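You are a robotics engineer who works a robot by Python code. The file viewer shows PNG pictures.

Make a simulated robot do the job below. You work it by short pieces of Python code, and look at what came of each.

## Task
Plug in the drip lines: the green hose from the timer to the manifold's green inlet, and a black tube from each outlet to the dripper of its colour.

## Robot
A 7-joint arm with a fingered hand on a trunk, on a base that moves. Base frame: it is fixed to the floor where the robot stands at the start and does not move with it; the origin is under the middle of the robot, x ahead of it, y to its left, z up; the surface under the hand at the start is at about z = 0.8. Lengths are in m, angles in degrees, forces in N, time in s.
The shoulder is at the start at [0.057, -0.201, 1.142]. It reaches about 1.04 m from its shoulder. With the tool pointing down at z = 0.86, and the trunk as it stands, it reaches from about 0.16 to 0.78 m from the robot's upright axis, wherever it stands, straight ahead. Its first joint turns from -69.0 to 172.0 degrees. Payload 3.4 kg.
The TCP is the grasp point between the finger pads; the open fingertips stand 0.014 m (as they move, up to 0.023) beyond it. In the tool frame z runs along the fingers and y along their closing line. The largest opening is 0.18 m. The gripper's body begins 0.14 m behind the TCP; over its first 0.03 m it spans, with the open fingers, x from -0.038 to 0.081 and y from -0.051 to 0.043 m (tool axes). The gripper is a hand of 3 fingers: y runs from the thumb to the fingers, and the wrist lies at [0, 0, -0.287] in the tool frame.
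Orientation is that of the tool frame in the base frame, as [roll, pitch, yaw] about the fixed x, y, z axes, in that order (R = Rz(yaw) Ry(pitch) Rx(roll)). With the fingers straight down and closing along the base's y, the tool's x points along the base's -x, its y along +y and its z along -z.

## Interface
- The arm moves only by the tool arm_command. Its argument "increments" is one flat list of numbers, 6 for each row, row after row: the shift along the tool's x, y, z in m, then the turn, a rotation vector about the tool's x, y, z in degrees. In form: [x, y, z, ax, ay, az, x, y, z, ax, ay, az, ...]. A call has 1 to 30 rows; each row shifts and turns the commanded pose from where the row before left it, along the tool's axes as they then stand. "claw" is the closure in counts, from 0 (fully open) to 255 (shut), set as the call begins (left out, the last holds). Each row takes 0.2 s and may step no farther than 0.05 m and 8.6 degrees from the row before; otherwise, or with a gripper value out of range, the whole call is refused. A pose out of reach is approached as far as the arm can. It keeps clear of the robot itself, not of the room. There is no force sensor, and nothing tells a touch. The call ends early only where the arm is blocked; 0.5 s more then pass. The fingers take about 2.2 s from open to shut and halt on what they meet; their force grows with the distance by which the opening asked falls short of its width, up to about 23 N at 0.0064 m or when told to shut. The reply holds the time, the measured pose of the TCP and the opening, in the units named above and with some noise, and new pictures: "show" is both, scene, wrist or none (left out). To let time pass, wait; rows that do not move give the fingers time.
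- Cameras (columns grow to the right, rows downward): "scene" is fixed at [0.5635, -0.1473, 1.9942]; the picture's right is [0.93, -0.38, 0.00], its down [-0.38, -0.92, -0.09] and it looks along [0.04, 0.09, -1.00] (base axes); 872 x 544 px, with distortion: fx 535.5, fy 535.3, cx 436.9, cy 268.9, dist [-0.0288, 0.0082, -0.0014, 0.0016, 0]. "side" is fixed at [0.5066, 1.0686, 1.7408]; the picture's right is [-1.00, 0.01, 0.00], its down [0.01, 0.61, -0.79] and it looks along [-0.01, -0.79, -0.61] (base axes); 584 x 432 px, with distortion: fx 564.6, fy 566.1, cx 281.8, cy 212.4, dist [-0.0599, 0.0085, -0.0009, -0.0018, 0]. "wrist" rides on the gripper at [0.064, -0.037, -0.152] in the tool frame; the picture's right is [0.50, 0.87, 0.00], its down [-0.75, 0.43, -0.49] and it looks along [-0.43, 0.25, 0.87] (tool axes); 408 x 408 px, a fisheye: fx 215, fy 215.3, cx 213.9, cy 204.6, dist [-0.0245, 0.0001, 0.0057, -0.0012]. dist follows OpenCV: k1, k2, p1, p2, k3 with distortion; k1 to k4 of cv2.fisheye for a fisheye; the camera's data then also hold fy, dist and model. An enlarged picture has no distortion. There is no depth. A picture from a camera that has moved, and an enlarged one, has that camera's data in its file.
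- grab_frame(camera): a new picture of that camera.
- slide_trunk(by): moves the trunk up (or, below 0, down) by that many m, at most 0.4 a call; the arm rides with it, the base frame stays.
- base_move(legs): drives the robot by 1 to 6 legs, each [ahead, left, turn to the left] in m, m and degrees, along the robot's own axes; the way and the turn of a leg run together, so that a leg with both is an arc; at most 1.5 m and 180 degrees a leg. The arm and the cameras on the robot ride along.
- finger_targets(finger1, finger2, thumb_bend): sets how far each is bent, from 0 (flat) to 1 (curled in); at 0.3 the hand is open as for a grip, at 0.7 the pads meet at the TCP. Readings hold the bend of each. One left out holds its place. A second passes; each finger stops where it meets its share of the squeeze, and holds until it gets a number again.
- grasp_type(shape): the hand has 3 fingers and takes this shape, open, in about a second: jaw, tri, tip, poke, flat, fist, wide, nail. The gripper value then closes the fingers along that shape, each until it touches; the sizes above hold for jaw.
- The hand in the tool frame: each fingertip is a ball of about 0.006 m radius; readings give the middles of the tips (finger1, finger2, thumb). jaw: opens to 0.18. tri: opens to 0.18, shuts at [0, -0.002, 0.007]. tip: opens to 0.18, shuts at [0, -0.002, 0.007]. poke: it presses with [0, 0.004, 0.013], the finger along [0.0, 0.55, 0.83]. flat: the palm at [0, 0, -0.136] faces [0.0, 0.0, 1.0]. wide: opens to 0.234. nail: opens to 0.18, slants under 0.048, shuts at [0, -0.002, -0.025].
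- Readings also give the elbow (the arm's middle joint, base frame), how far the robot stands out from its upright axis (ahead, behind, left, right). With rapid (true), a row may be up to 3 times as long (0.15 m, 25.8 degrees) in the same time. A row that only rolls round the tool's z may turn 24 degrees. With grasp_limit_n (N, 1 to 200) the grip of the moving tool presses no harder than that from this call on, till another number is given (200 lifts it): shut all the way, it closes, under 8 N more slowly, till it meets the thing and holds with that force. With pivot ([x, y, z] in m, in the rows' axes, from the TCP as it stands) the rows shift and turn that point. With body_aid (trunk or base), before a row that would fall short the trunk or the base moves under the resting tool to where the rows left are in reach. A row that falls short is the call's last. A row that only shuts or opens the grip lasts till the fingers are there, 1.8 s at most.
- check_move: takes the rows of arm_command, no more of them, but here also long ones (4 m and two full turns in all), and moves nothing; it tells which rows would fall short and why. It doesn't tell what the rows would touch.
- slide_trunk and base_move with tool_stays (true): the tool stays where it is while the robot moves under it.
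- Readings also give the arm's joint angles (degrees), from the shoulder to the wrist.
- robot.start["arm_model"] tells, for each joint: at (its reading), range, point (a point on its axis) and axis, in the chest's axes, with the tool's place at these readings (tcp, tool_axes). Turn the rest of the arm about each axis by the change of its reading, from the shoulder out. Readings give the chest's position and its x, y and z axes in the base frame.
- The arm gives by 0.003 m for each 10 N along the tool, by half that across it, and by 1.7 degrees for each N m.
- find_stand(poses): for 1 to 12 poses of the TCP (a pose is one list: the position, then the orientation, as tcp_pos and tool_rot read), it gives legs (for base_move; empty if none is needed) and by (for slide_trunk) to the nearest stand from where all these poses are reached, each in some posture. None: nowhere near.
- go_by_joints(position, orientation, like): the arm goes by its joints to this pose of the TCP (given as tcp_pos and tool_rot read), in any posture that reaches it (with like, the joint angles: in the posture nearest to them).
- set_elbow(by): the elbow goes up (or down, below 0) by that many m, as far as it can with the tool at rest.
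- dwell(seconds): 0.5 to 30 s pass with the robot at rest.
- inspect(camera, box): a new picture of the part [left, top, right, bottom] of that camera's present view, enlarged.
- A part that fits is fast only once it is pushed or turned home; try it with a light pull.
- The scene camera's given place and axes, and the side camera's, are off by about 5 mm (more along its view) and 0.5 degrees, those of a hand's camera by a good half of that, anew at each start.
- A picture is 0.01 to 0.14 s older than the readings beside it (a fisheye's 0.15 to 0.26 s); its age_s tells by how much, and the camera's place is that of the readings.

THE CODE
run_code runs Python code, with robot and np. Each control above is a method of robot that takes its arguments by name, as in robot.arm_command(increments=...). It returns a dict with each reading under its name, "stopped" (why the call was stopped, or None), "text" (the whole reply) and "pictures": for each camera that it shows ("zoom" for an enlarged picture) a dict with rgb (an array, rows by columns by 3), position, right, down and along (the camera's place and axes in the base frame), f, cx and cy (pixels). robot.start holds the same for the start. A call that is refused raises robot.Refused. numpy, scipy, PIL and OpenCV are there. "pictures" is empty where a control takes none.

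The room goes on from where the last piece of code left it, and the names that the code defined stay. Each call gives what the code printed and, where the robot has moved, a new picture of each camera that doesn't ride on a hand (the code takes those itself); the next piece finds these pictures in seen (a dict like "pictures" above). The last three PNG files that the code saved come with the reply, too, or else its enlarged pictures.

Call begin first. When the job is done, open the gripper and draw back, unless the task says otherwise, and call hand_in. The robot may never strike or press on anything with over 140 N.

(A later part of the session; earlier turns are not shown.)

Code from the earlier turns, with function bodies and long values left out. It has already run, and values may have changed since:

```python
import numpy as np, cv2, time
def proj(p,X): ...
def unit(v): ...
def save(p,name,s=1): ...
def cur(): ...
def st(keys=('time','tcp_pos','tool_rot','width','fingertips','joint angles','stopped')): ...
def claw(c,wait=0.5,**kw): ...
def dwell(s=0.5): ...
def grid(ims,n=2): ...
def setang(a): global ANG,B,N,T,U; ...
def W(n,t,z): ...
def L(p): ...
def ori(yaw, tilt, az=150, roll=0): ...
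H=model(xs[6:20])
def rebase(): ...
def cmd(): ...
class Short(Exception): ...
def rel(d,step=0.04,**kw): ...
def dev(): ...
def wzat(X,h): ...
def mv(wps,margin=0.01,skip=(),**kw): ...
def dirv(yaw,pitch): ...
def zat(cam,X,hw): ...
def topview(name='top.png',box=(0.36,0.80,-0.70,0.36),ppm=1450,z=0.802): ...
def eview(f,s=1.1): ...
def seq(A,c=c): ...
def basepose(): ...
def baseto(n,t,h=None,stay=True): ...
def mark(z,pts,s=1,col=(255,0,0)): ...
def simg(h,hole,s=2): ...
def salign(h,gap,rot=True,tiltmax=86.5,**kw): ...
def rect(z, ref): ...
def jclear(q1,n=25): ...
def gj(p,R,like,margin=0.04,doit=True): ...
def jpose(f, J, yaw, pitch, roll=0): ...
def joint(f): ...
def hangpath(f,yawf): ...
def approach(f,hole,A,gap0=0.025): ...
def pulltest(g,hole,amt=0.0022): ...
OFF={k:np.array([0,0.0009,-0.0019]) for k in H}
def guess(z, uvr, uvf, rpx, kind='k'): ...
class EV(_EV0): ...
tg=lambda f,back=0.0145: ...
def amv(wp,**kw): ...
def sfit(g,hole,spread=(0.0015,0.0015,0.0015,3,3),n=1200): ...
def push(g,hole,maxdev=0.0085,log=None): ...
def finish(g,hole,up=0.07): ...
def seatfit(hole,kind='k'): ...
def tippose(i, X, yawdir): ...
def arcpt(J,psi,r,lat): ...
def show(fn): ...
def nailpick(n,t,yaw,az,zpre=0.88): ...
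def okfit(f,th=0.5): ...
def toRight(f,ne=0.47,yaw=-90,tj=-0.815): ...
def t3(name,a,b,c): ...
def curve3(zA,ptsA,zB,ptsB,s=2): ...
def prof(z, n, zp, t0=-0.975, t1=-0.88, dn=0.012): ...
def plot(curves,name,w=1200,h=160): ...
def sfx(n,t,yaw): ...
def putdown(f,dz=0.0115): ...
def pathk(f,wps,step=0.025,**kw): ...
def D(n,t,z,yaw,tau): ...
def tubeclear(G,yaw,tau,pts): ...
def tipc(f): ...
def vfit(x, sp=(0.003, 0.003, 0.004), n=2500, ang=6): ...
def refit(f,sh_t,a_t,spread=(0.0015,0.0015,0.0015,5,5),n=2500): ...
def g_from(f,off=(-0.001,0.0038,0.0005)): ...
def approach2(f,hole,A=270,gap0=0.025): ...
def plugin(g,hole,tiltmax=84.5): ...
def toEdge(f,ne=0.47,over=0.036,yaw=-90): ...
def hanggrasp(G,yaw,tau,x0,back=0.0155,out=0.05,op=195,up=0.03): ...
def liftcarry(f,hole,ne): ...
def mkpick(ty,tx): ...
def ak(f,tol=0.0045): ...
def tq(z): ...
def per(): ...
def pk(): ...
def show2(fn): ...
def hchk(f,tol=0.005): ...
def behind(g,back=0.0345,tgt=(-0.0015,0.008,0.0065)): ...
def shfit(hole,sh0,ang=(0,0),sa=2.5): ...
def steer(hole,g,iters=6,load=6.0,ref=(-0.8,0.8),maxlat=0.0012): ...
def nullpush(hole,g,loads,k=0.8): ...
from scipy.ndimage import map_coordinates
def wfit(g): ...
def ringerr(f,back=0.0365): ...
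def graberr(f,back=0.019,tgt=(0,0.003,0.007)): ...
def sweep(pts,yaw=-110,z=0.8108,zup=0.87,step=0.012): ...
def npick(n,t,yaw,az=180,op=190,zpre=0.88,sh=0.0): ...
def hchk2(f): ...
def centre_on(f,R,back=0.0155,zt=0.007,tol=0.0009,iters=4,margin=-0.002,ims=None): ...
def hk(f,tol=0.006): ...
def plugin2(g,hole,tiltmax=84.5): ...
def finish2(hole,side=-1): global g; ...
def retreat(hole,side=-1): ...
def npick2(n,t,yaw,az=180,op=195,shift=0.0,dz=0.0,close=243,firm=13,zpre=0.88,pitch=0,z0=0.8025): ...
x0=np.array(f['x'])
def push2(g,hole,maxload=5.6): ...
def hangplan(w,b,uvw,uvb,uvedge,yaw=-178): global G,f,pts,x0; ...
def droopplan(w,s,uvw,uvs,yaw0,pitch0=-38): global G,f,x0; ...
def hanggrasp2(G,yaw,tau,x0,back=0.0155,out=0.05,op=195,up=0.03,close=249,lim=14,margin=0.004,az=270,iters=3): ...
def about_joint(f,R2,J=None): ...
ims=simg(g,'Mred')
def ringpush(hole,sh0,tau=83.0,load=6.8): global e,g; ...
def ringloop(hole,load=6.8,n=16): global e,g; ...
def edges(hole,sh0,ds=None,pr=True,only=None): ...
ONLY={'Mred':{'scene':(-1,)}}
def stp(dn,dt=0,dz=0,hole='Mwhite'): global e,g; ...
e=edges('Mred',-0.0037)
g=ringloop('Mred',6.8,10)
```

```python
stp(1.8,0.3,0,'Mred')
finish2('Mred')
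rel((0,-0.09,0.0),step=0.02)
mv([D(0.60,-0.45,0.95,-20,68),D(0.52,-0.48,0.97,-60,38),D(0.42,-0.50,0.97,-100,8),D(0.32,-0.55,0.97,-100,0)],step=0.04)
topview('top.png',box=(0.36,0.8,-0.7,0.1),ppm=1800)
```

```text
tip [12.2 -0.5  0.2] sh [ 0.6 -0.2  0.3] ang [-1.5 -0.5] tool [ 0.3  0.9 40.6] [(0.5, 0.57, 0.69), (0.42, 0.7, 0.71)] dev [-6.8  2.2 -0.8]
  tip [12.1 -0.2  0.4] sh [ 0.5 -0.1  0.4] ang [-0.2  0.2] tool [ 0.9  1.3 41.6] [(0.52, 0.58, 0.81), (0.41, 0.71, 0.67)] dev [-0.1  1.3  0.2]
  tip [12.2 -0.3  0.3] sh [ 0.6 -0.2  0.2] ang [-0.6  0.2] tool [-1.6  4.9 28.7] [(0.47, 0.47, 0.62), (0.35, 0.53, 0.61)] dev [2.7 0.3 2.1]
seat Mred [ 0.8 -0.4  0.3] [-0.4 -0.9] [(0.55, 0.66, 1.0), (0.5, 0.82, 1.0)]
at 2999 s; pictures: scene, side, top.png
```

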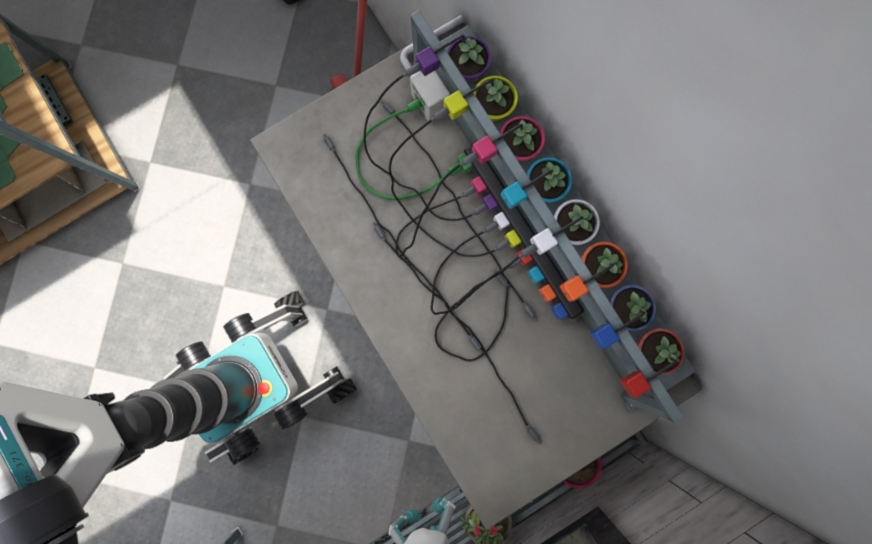

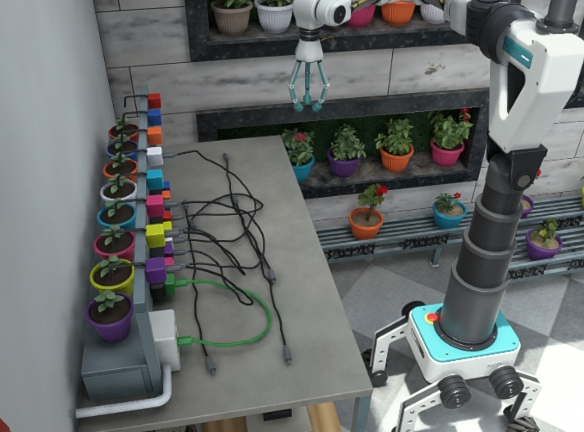

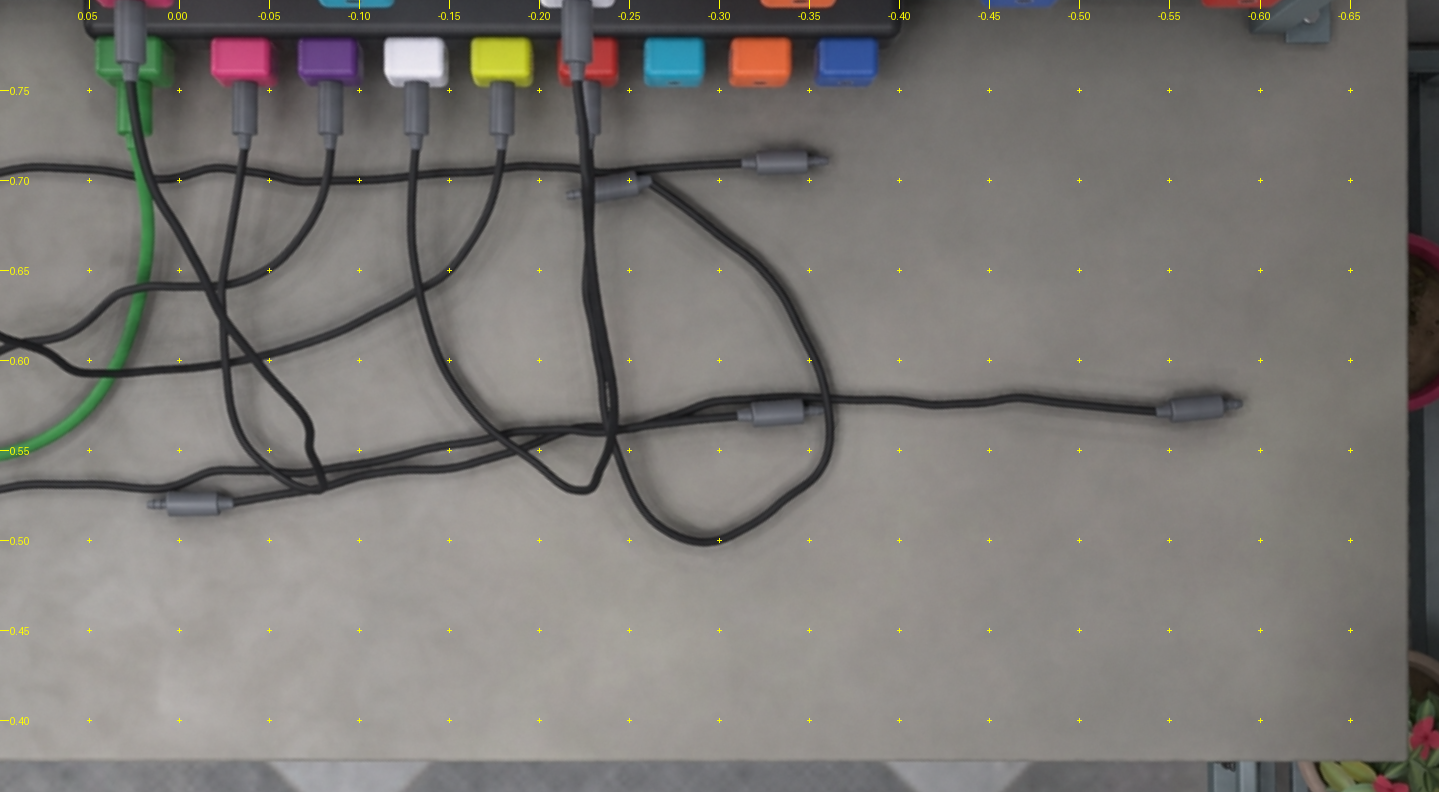

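```python
amv((W(0.45,-0.40,0.95),ori(-100,0,270)),step=0.04)
sweep([(0.537,-0.312),(0.47,-0.31),(0.405,-0.29)],yaw=-100,z=0.8153)
amv((W(0.30,-0.42,0.95),ori(-100,0,270)),step=0.04)
topview('top.png',box=(0.36,0.8,-0.7,0.1),ppm=1500)
```

```text
sweep dev [0.9 1.  0.3]
sweep dev [ 1.2 -0.1  3.1]
at 3014 s; pictures: scene, side, top.png
```

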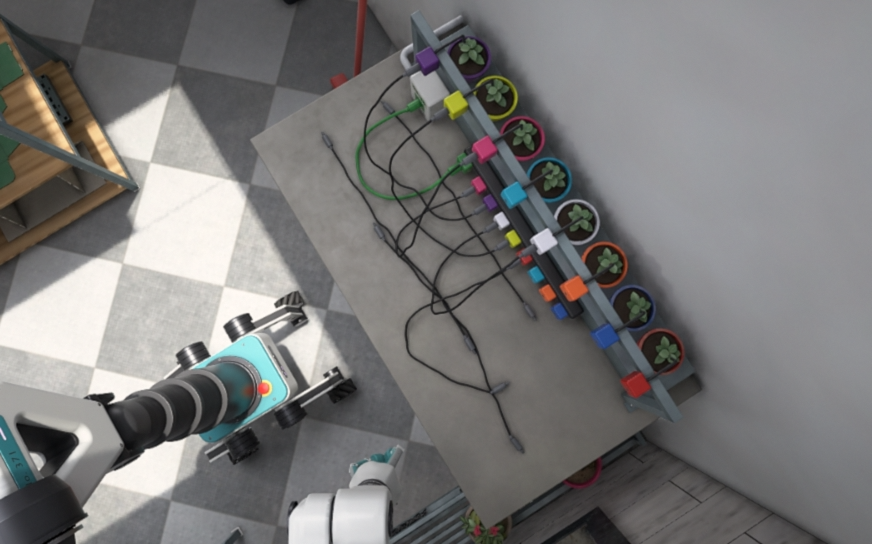

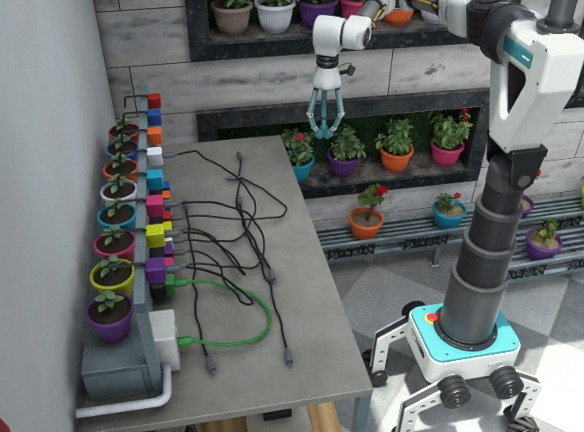

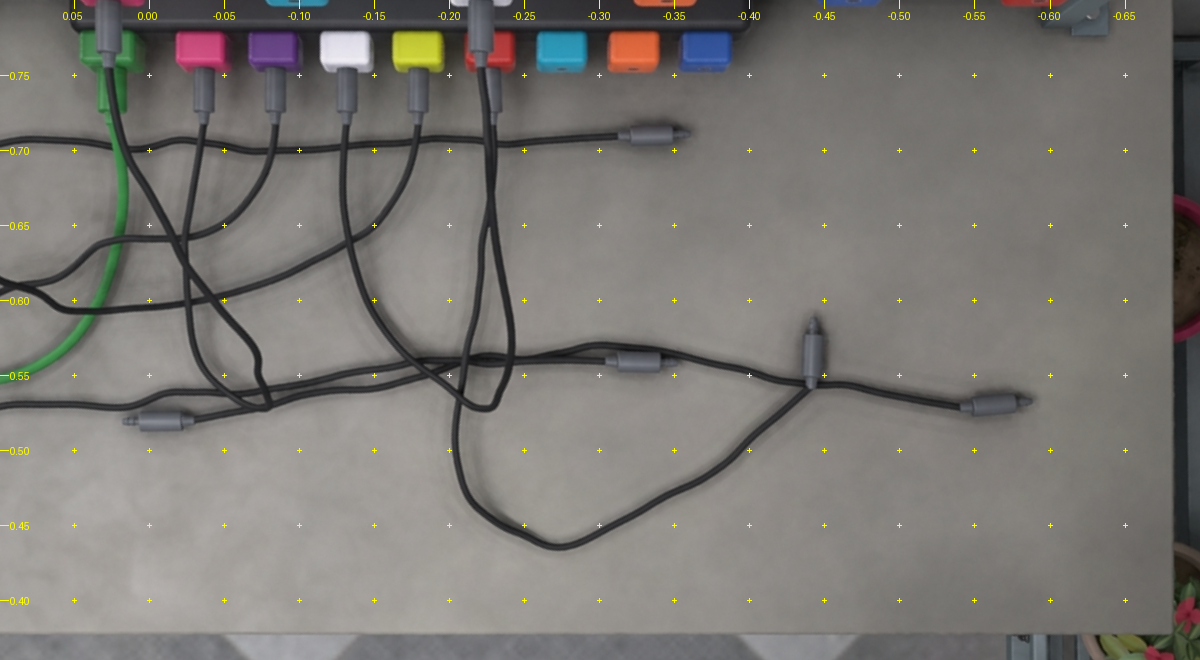

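```python
mv([(W(0.42,-0.44,0.95),ori(-90,0,180)),(W(0.50,-0.44,0.93),ori(-3,0,180))],step=0.04)
f=npick2(0.564,-0.443,-3,180,op=208,shift=0.002,dz=0.002,z0=0.8033)
print(st(('joint angles',)))
```

```text
tool: sh [-15.5   0.2   7.2] a [-1.    -0.005 -0.009] | x [ 0.578  -0.4409  0.804  -3.2393  0.5761] [(0.55, 0.94, 1.0)] [-0.6 -1.3 -1.7]
 tool: sh [-12.5  -4.7 -21. ] a [-1.    -0.004  0.019] | x [ 0.578  -0.4417  0.8041 -3.2051 -1.0535] [(0.6, 0.88, 1.0)] [ 1.3  0.  -0.3]
  down [ 1.1 -1.2  1.9]
  shut [[0.0125, 0.0084, -0.026], [-0.0093, 0.0074, -0.026], [-0.0003, -0.0154, -0.0252]]
 tool: sh [-17.1  -3.  -19.6] a [-0.996 -0.032 -0.089] | x [ 0.5818 -0.4415  0.8119 -4.8068  5.1209] [(0.49, 0.73, 0.63)] [-0.4  0.2 -3.4]
  held [[0.0055, 0.0067, -0.0273], [-0.006, 0.007, -0.0267], [0.0003, -0.0135, -0.0262]]
{'joint angles': [73.0, 40.0, -91.3, 69.7, 80.9, -73.3, -56.2]}
None
at 3033 s; pictures: scene, side, pick.png
```

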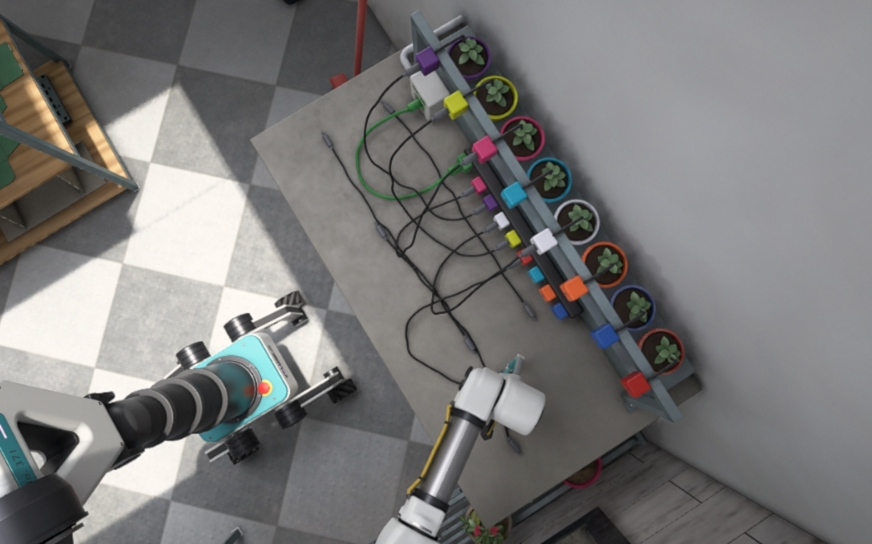

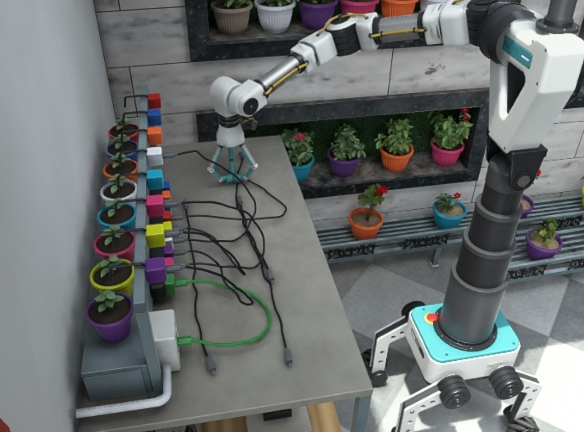

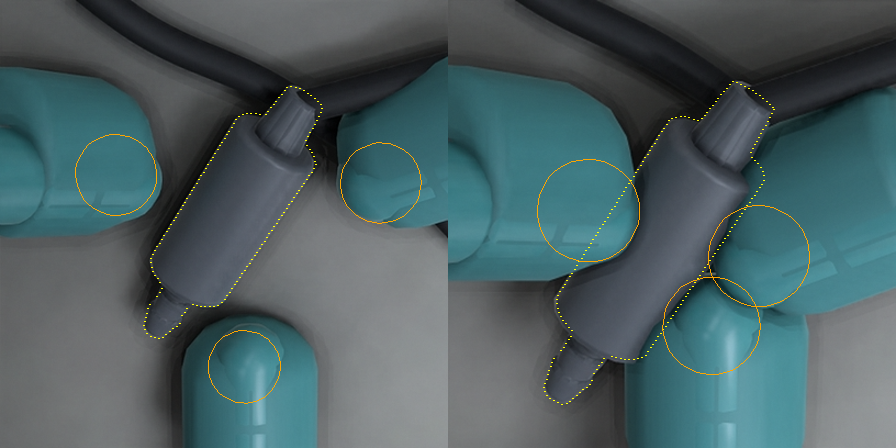

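```python
amv(jpose(f,np.array([0.543,-0.44,0.835]),-10,0),step=0.01,margin=0.002); hchk2(f)
amv(jpose(f,np.array([0.45,-0.43,0.835]),-65,0),step=0.02); hchk2(f)
amv(jpose(f,np.array([0.345,-0.34,0.83]),-120,0),step=0.02); hchk2(f)
baseto(-0.19,-0.03,0,stay=True)
amv(jpose(f,np.array([0.275,-0.20,0.815]),-165,0),step=0.02,margin=0.002); hchk2(f)
amv(jpose(f,np.array([0.28,-0.11,0.76]),-180,0),step=0.015,margin=0.002)
claw(200,1.0,grasp_limit_n=200)
rel((-0.01,0,0.16),step=0.025)
print(st(('joint angles',)))
```

```text
tool: sh [-17.2  -2.8 -19.3] a [-0.996 -0.036 -0.082] | x [  0.5787  -0.4469   0.8323 -10.2939  -0.4653] [(0.42, 0.7, 0.58)] [-0.2 -0.2 -1.2]
 tool: sh [-17.5  -2.9 -18.9] a [-0.995 -0.039 -0.094] | x [  0.4652  -0.4618   0.833  -65.0857   0.8222] [(0.41, 0.73, 0.62)] [ 1.4  0.5 -1.5]
 tool: sh [-17.3  -3.3 -19.7] a [-0.992 -0.053 -0.112] | x [   0.328    -0.3715    0.8296 -120.9087    1.1811] [(0.42, 0.73, 0.59)] [ 0.8 -1.2 -0.8]
 base [-0.192 -0.035 -0.113] None tool moved [-0.0013  0.0026  0.001 ]
 tool: sh [-16.8  -3.2 -19.7] a [-0.998 -0.042 -0.048] | x [   0.2411   -0.2112    0.8134 -164.5355   -3.612 ] [(0.48, 0.75, 0.56)] [ 0.8 -2.7 -1.6]
{'joint angles': [62.3, 39.8, -77.0, 130.0, 66.4, -98.9, 172.7]}
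None
at 3051 s; pictures: scene, side, 5811_zoom.png, 5815_zoom.png, 5820_zoom.png
```

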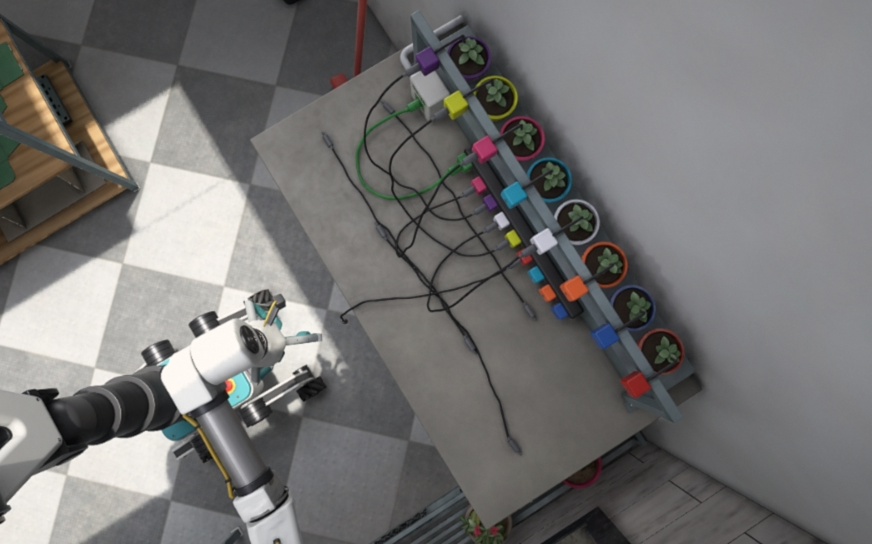

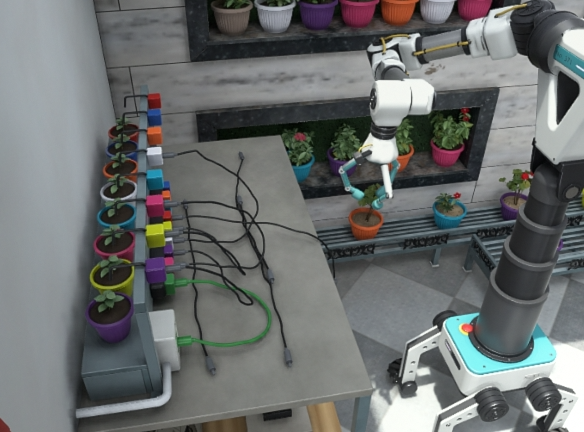

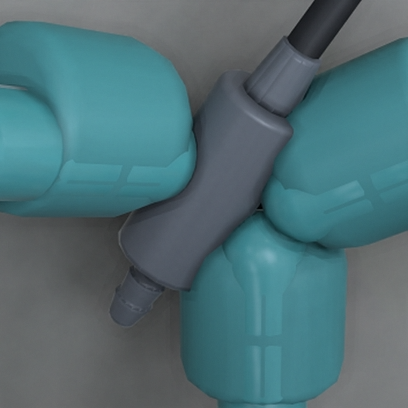

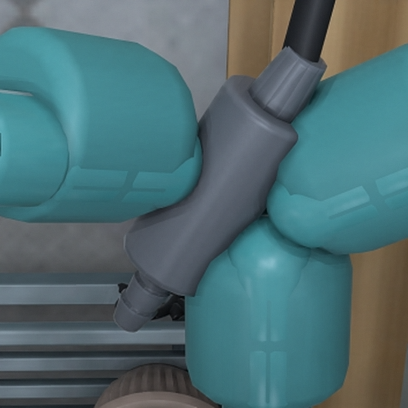

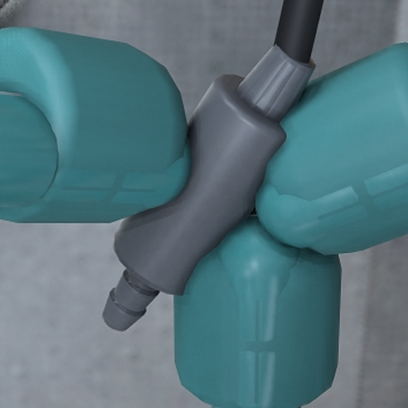

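```python
rebase()
mv([(W(0.30,-0.25,0.95),ori(-140,0,180)),(W(0.33,-0.42,0.95),ori(-90,0,180))],step=0.04)
topview('top.png',box=(0.36,0.8,-0.7,0.1),ppm=1500)
baseto(0.02,-0.24,0,stay=False)
print(st(('joint angles',)),L(cur()[0]))
```

```text
base [ 0.018 -0.232 -0.513] None tool moved [ 0.2053 -0.1972  0.0009]
{'joint angles': [69.5, 67.4, -71.3, 112.6, 81.2, -92.2, 43.7]}
None [ 0.5345 -0.6148  0.9517]
at 3063 s; pictures: scene, side, top.png
```

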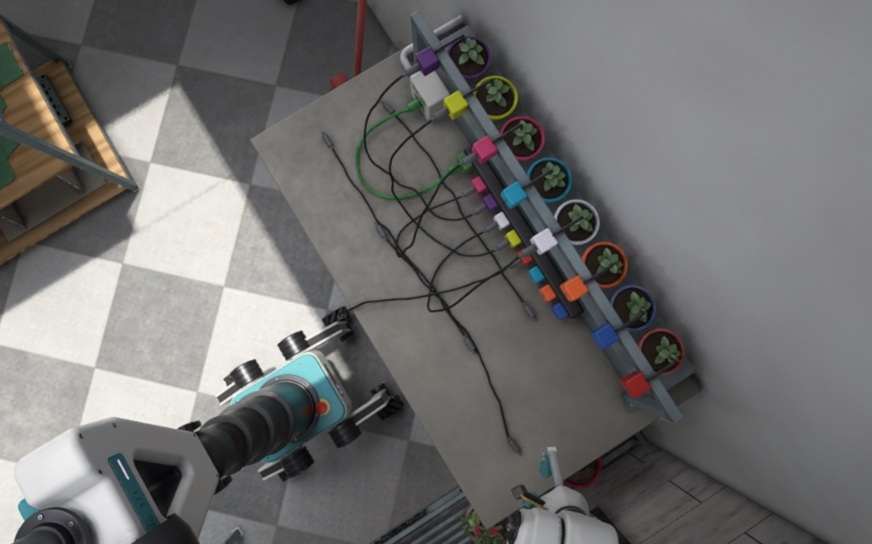

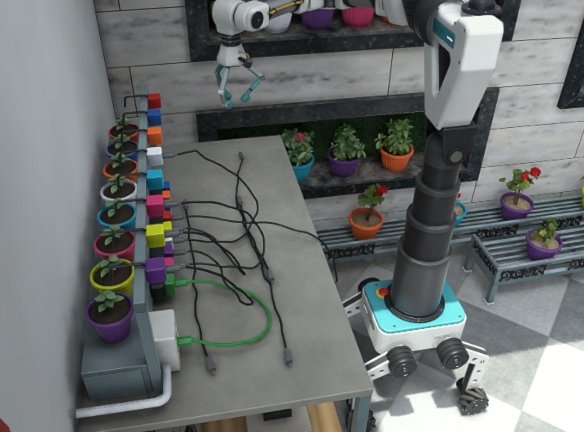

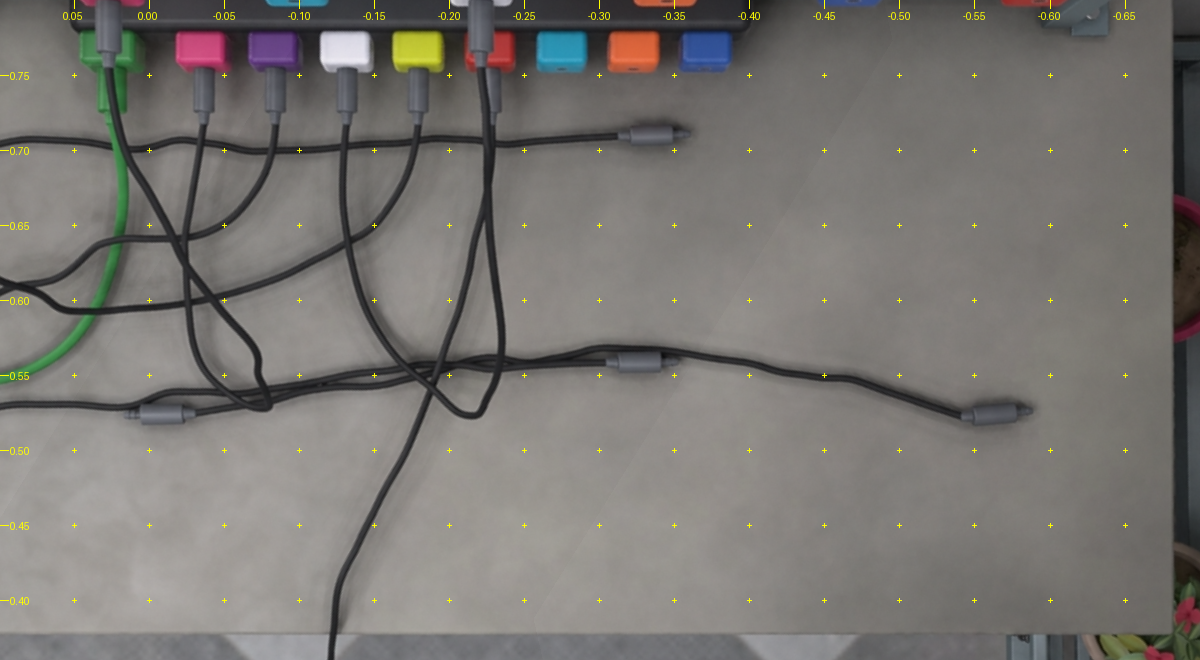

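```python
f=npick2(0.524,-0.564,-86,180,op=200,dz=0.0012)
assert f['q'][0][0]>0.36 and -0.0265<f['sh_t'][2]<-0.0185, 'check'
f=toEdge(f,0.53,over=0.037)
save(eview(f),'b.png')
```

```text
tool: sh [-11.4  -0.9   7.9] a [-0.999  0.009 -0.05 ] | x [  0.5252  -0.5752   0.8032 -85.433    2.6179] [(0.43, 0.97, 1.0)] [-0.3 -1.1 -0.2]
 tool: sh [-12.8  -1.8 -19.1] a [-0.998 -0.005 -0.069] | x [  0.5267  -0.5751   0.8039 -85.6561   3.6401] [(0.42, 0.96, 1.0)] [-0.8 -3.6  0.7]
  down [-0.5 -4.6  1.2]
  shut [[0.0111, 0.006, -0.0249], [-0.0099, 0.0063, -0.0264], [-0.0003, -0.015, -0.0249]]
 tool: sh [-15.   -3.  -22.8] a [-0.994 -0.002 -0.111] | x [  0.5294  -0.5768   0.8144 -85.5706   6.0193] [(0.43, 0.82, 0.66)] [ 0.9 -2.8  0.8]
  held [[0.0088, 0.0076, -0.0259], [-0.0095, 0.006, -0.026], [0.0003, -0.0139, -0.026]]
 tool: sh [-14.9  -3.4 -23.1] a [-0.992 -0.012 -0.123] | x [  0.5294  -0.6996   0.8222 -90.6442   0.7543] [(0.42, 0.78, 0.61)] [-0.  -2.8 -0.2]
 tool: sh [-14.9  -3.5 -23.2] a [-0.992 -0.014 -0.127] | x [  0.5303  -0.754    0.7839 -90.2831 -16.135 ] [(0.55, 0.75, 0.62)] [ 0.9 -2.1  0.3]
joint [ 0.5305 -0.7191  0.794 ] (0.066, 'rwall', 'fore')
at 3093 s; pictures: scene, side, pick.png, b.png
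```

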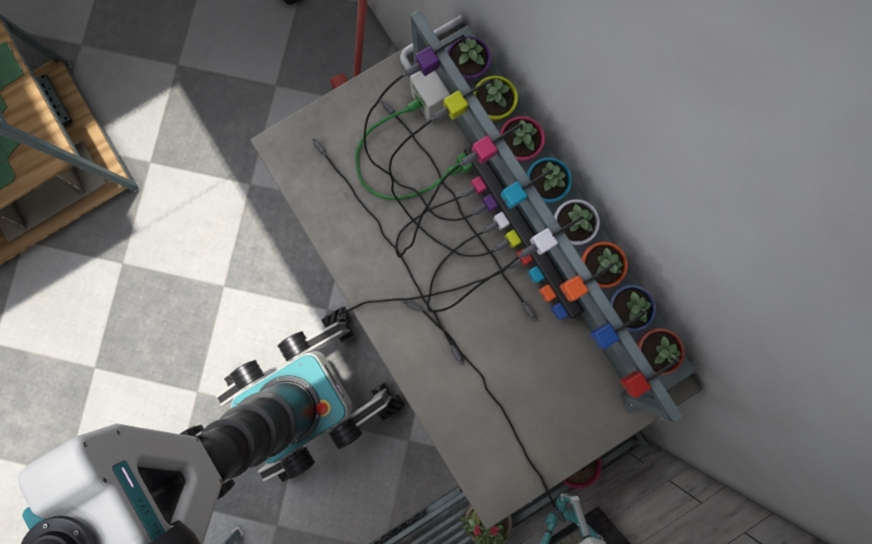

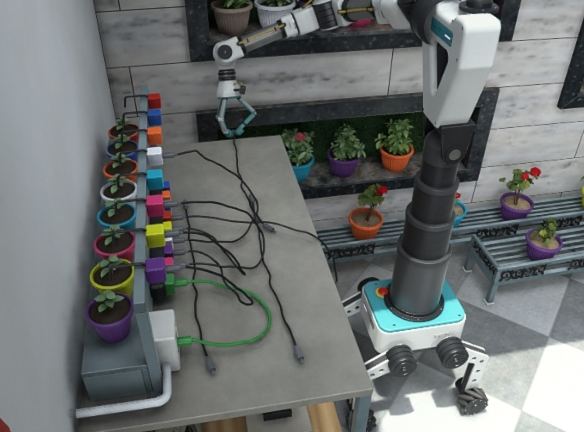

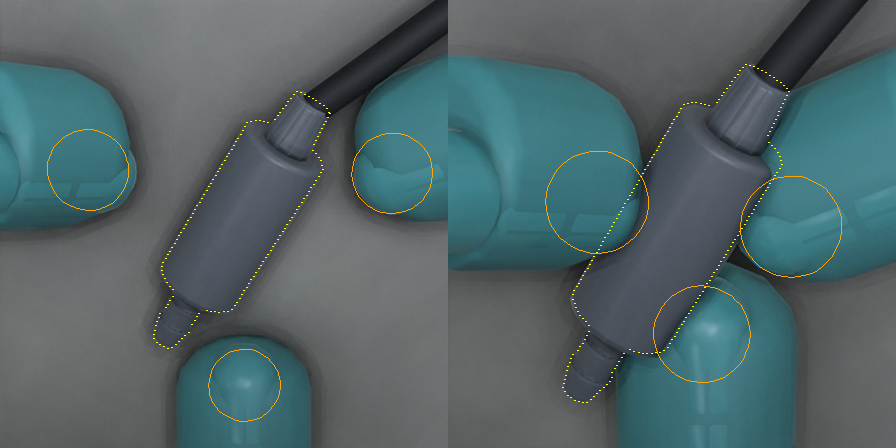

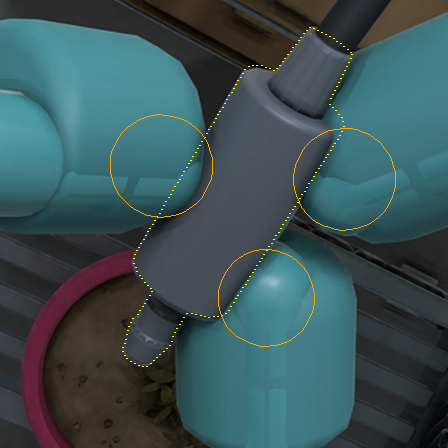

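```python
claw(208,1.2,grasp_limit_n=200); dwell(0.8)
rel((0,0,0.035),step=0.008); dwell(1.0)
X=W(0.527,-0.73,0.765)
w=wzat(X,45); s=zat('scene',X,35)
save(grid([w,s]),'a.png')
```

```text
at 3104 s; pictures: scene, side, a.png
```

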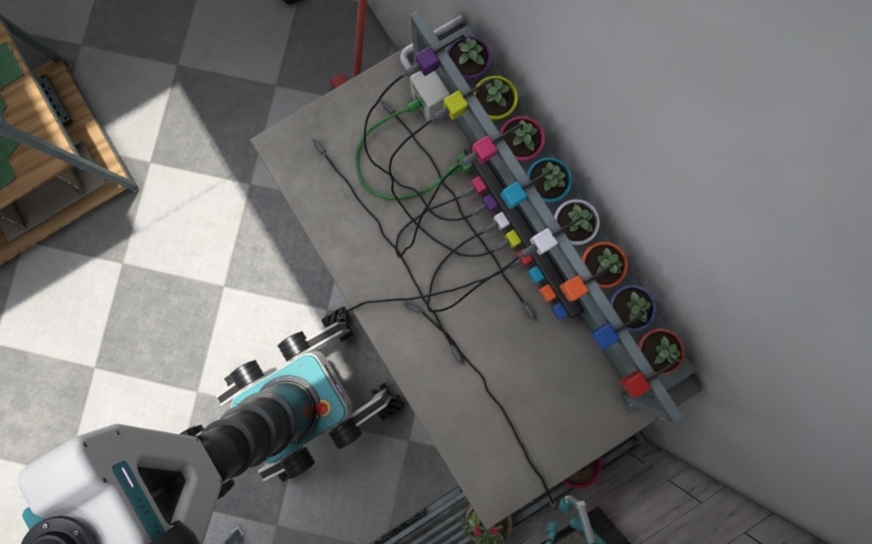

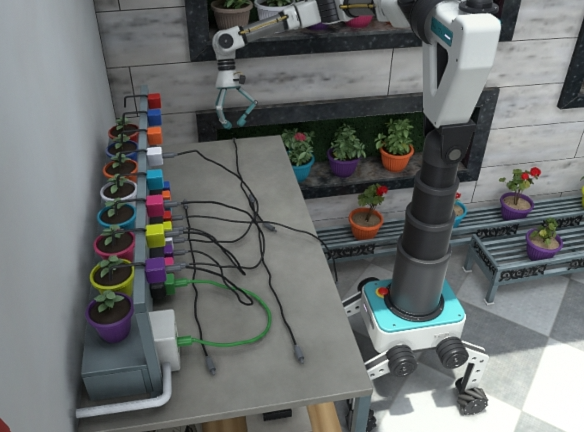

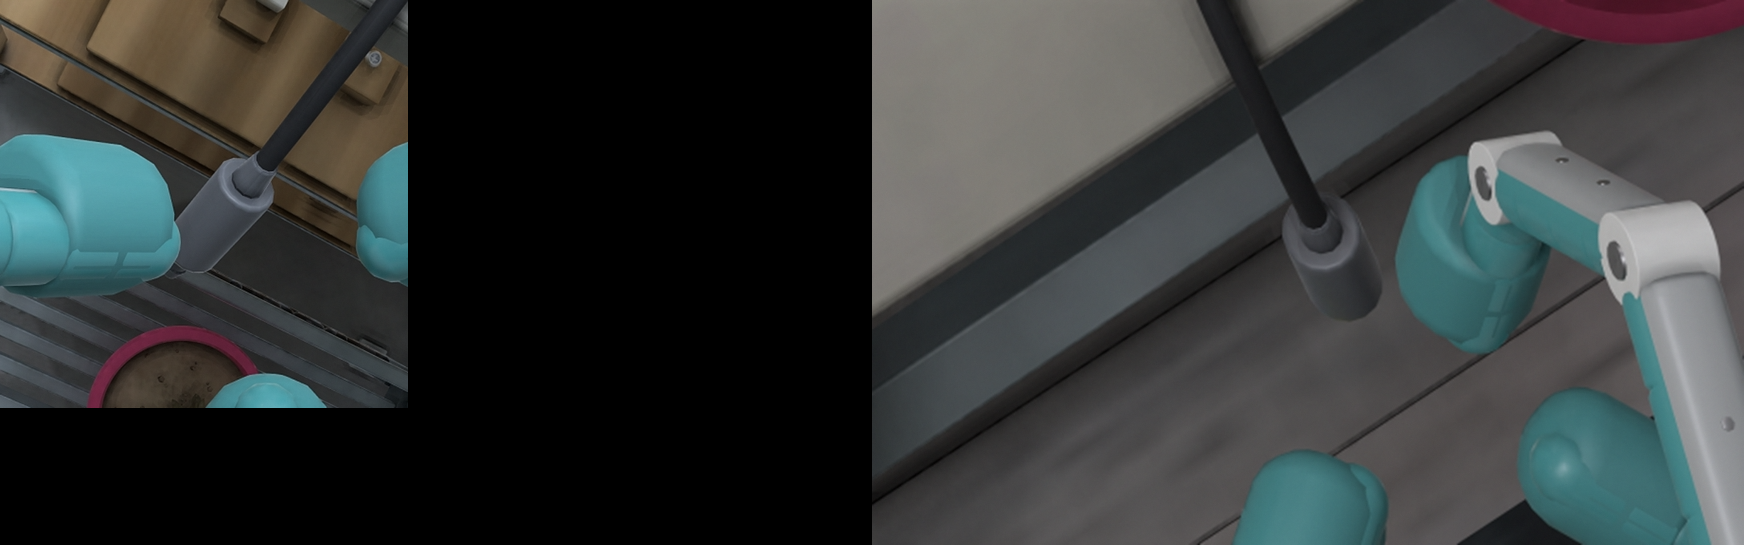

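```python
droopplan(w,s,(246,183),(449,232),-97,-45)
```

```text
[ 0.5293 -0.7215  0.7774] [0.0005 0.0005]
 tool: sh [-27.3  -4.   43.8] a [-0.907 -0.05   0.419] | x [  0.5289  -0.7392   0.7515 -93.5963 -48.1644] [(0.62, 0.94, 0.81)] [ 0.3 -1.6  0.1]
[ 0.5295 -0.7283  0.7638]
-90 [(10, 0.0079), (15, 0.0041), (20, -0.0007), (25, -0.0052), (30, -0.009)]
-91.79814336653018 [(10, 0.0066), (15, 0.0034), (20, -0.0011), (25, -0.0052), (30, -0.009)]
at 3106 s; pictures: a.png
```

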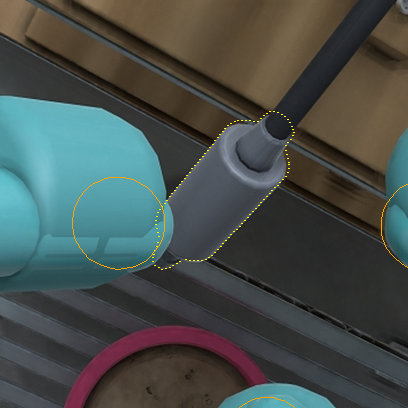

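```python
rel((0,-0.01,0.04),step=0.02)
G=L(f['sh']-0.0145*f['a'])
f=hanggrasp2(G,-92,15,x0,back=0.0145,out=0.04,op=208,margin=0.003,az=272,lim=13)
```

```text
tool: sh [-0.5 37.1 34.4] a [ 0.022 -0.411  0.911] | x [  0.5274  -0.7417   0.7557 -92.6232 -50.9161] [(0.73, 0.96, 1.0)] [-1.6 -1.1 -0.9]
 tool: sh [ 0.6 -4.1 40.9] a [ 0.024 -0.422  0.906] | x [  0.5288  -0.7406   0.7561 -92.8491 -50.228 ] [(0.7, 0.98, 1.0)] [-1.4 -3.   1.7]
 tool: sh [ 2.  -7.3 19. ] a [ 0.016 -0.406  0.914] | x [  0.5271  -0.7398   0.7562 -92.2437 -51.1849] [(0.67, 0.88, 1.0)] [-1.2 -2.5  0.9]
 tool: sh [-0.2 -7.1 19.5] a [ 0.038 -0.441  0.897] | x [  0.5274  -0.7403   0.7564 -93.9538 -48.9497] [(0.65, 0.9, 0.94)] [-0.8 -1.5  1.7]
  centre [-0.7 -0.7  6.5]
[[0.0098, 0.0053, 0.0076], [-0.0116, 0.0061, 0.0063], [0.0, -0.0109, 0.0071]] 0.0123
[[0.009, 0.0061, 0.0065], [-0.0104, 0.0074, 0.0074], [0.0, -0.0092, 0.0064]] 0.0124
 tool: sh [ 0.9 -4.3 20.9] a [ 0.049 -0.354  0.934] | x [  0.5265  -0.7378   0.7542 -95.5499 -54.2957] [(0.45, 0.52, 0.4)] [-0.8 -1.5  1.7]
at 3138 s; pictures: scene, side, hg.png
```

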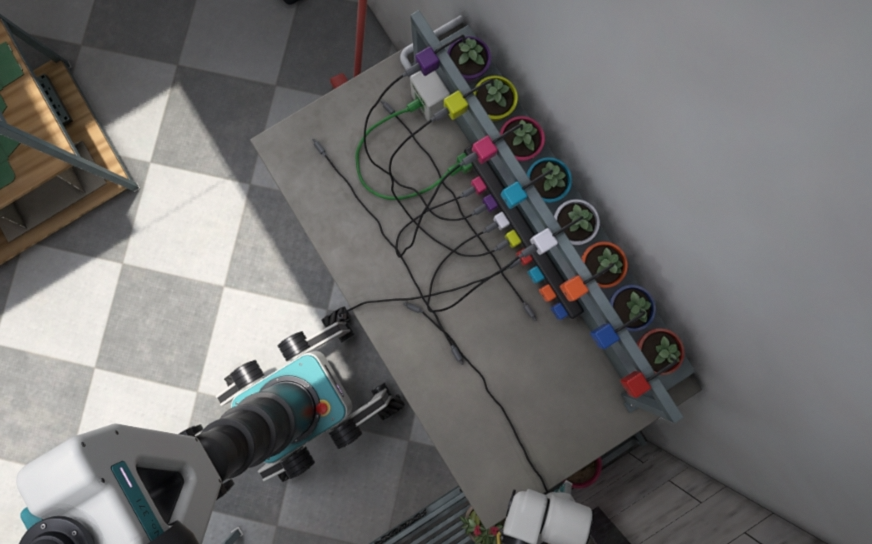

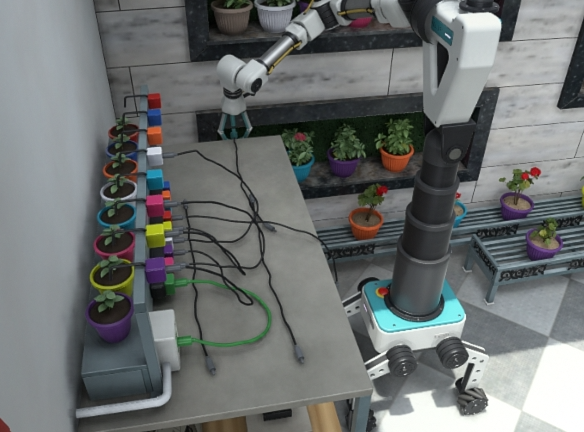

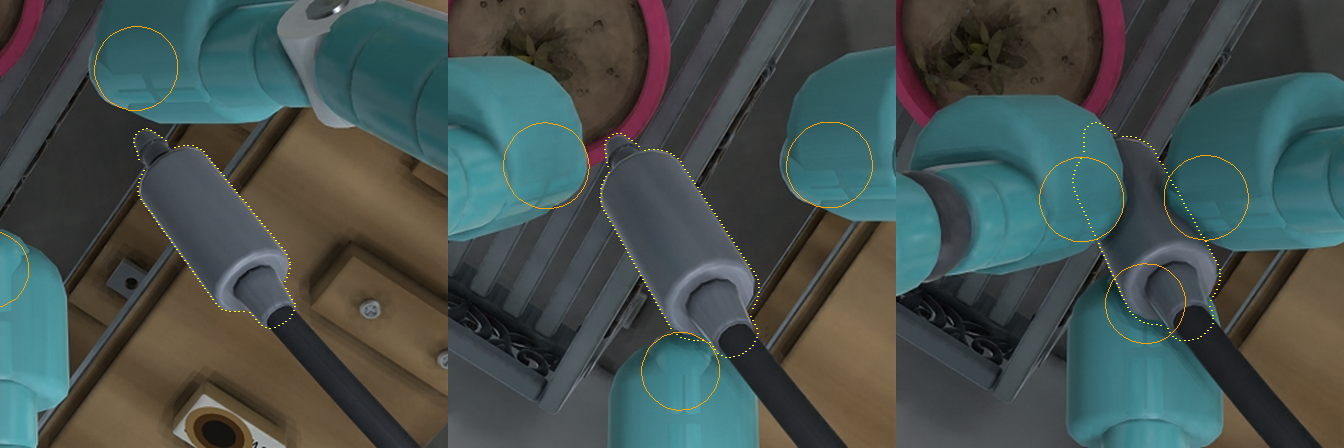

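```python
pathk(f,[D(0.528,-0.737,0.81,-90,15),D(0.53,-0.725,0.865,-88,18)],margin=-0.004)
pathk(f,[D(0.54,-0.66,0.885,-82,24),D(0.58,-0.58,0.89,-68,33),D(0.625,-0.52,0.885,-50,45)])
baseto(-0.10,-0.13,0,stay=True); hk(f)
pathk(f,[D(0.66,-0.46,0.875,-27,60),D(0.677,-0.40,0.865,-6,71),D(0.684,-0.33,0.856,-2,73)])
print(st(('joint angles',)))
```

```text
gaps [18.6 17.8 18.7] sh [ 0.5 -4.1 21.4] a [ 0.04 -0.33  0.94] (0.45, 0.52, 0.42) [-0.9 -1.7 -0.9]
   gaps [18.1 18.  18.2] sh [ 0.3 -3.2 22. ] a [ 0.06 -0.28  0.96] (0.45, 0.52, 0.45) [-0.1 -1.5  0.4]
   gaps [17.9 17.7 18.7] sh [-0.4 -1.3 23.3] a [ 0.01 -0.15  0.99] (0.47, 0.46, 0.46) [-1.  -1.1 -0.3]
   gaps [18.3 16.6 17.8] sh [-0.3 -0.2 22.8] a [ 0.04 -0.11  0.99] (0.44, 0.47, 0.47) [-0.7 -0.4  1.7]
   gaps [18.3 16.6 17.8] sh [-0.6 -1.1 23.3] a [ 0.04 -0.15  0.99] (0.49, 0.36, 0.46) [ 0.3 -1.6  0.4]
 base [-0.107 -0.13  -0.313] None tool moved [ 0.0019 -0.0026 -0.0016]
   gaps [18.3 16.6 17.8] sh [-0.5 -0.9 23.1] a [ 0.04 -0.14  0.99] (0.48, 0.52, 0.46) [0. 0. 0.]
   gaps [18.4 15.3 17.8] sh [-0.9 -1.4 23.6] a [ 0.03 -0.16  0.99] (0.47, 0.52, 0.43) [-1.8  1.5 -0.5]
   gaps [18.4 15.3 17.8] sh [-0.6 -2.5 24. ] a [ 0.04 -0.19  0.98] (0.46, 0.52, 0.43) [0.2 1.3 1.4]
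   gaps [18.4 15.3 17.8] sh [-0.6 -0.4 23.7] a [ 0.08 -0.14  0.99] (0.44, 0.39, 0.41) [-0.7  0.4  1.4]
{'joint angles': [62.2, 38.6, -109.3, 80.5, -29.4, -52.7, -53.8]}
None
at 3168 s; pictures: scene, side, k.png
```

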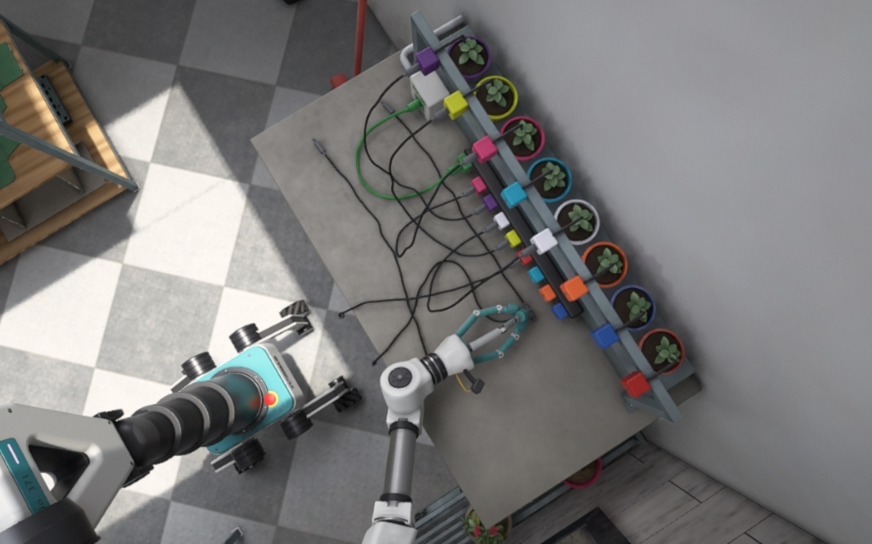

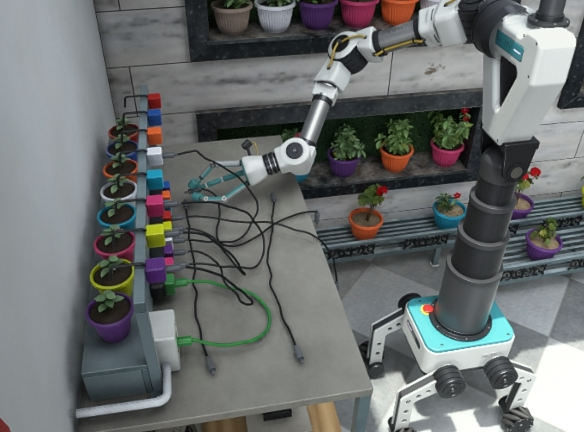

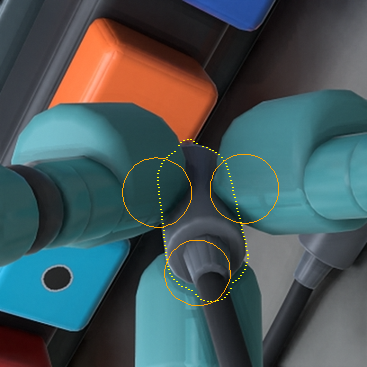

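```python
pathk(f,[D(0.686,-0.29,0.853,-2,78)],step=0.015)
g=approach2(f,'Mcyan')
save(grid(simg(g,'Mcyan')),'b.png')
def plugin2(g,hole,tiltmax=84.0,maxload=4.6):
    s0=g['st'].copy()
    salign(g,0.012,tiltmax=tiltmax); dwell(0.5)
    g=sfit(g,hole,spread=(0.001,0.001,0.0012,2,2))
    if np.abs(g['tip'][1:]).max()>0.0035 or min(g['q'][0][0],g['q'][1][0])<0.22 or np.abs(g['st']-s0).max()>0.0035:
        save(grid(simg(g,hole)),'a.png'); raise Short('check the fit')
    salign(g,0.003,rot=False,step=0.005); dwell(0.5)
    g=sfit(g,hole,spread=(0.001,0.001,0.001,1.5,1.5))
    for i in range(2):
        if np.abs(g['tip'][1:]).max()<0.0008: break
        rel((0,-0.8*g['tip'][1],-0.8*g['tip'][2]),step=0.003,free=False); dwell(0.5)
        g=sfit(g,hole,spread=(0.001,0.001,0.001,1.5,1.5))
    g=push2(g,hole,maxload)
    save(grid(simg(g,hole)),'a.png')
    return g
g=plugin2(g,'Mcyan')
```

```text
gaps [18.4 15.3 17.8] sh [-0.7 -1.7 24.4] a [ 0.03 -0.16  0.99] (0.49, 0.42, 0.49) [-0.2  0.2  0.8]
 tool: sh [-0.8 -2.1 24.6] a [ 0.025 -0.17   0.985] | x [ 0.7021 -0.2892  0.8505 -3.5565 -2.1053] [(0.46, 0.4, 0.45)] [-0.2  0.2  0.8]
  tip [-27.2   0.4   0.4] sh [-38.8   0.5   1. ] ang [-0.9 -3.1] tool [-1.5  2.6 23.3] [(0.46, 0.63, 0.87), (0.38, 0.49, 0.59)] dev [-0.7  1.1  0.1]
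  tip [-12.9  -1.   -1.1] sh [-24.5  -1.2  -1.1] ang [ 0.7 -0.2] tool [-0.8  2.3 23.5] [(0.46, 0.69, 0.68), (0.36, 0.48, 0.58)] dev [-1.8  0.6 -1.2]
  tip [-1.6  0.8  1.6] sh [-13.2   0.4   1.5] ang [1.7 0.5] tool [-1.3  2.7 22.3] [(0.42, 0.71, 0.75), (0.34, 0.48, 0.57)] dev [0.9 0.7 0.4]
  tip [-2.  -0.6 -0.6] sh [-13.6  -1.1  -0.7] ang [2.3 0.4] tool [-1.3  2.8 22.7] [(0.43, 0.7, 0.67), (0.34, 0.46, 0.55)] dev [ 0.1 -0.3 -0.3]
  tip [ 0.2  0.6 -0.2] sh [-11.4   0.1   0.1] ang [ 2.3 -1.4] tool [-0.9  3.  22.1] [(0.42, 0.73, 0.62), (0.31, 0.47, 0.48)] dev [0.3 1.  0.2]
  tip [2.4 0.2 0.6] sh [-9.2 -0.3  0.5] ang [2.7 0.3] tool [-0.7  2.3 23.1] [(0.42, 0.72, 0.67), (0.32, 0.48, 0.48)] dev [-1.   1.1  0. ]
  tip [3.3 0.1 0.4] sh [-8.3 -0.1  0.4] ang [ 1.4 -0.3] tool [-0.7  3.1 22. ] [(0.4, 0.7, 0.68), (0.36, 0.5, 0.54)] dev [-1.1  0.6  0.8]
  tip [ 5.3  0.5 -0.6] sh [-6.2  0.2 -0.6] ang [ 1.2 -0.1] tool [-0.4  2.7 21.6] [(0.4, 0.66, 0.59), (0.33, 0.47, 0.45)] dev [-1.   0.9 -0.3]
  tip [ 5.9  0.3 -0.4] sh [-5.7  0.1 -0.4] ang [1.2 0.1] tool [-0.   2.8 22. ] [(0.38, 0.69, 0.61), (0.32, 0.49, 0.44)] dev [-3.   1.  -0.3]
  tip [ 6.9  0.3 -0.7] sh [-4.7 -0.1 -0.3] ang [ 1.9 -1.6] tool [-0.6  3.7 21.6] [(0.36, 0.74, 0.66), (0.31, 0.48, 0.42)] dev [-3.7  0.1  0.3]
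  tip [ 7.1  0.1 -1.2] sh [-4.5 -0.1 -0.6] ang [ 1.2 -2.6] tool [-0.5  3.9 21.4] [(0.38, 0.71, 0.61), (0.32, 0.48, 0.42)] dev [-4.7 -0.2  0.2]
at 3182 s; pictures: scene, side, k.png, b.png, a.png
```

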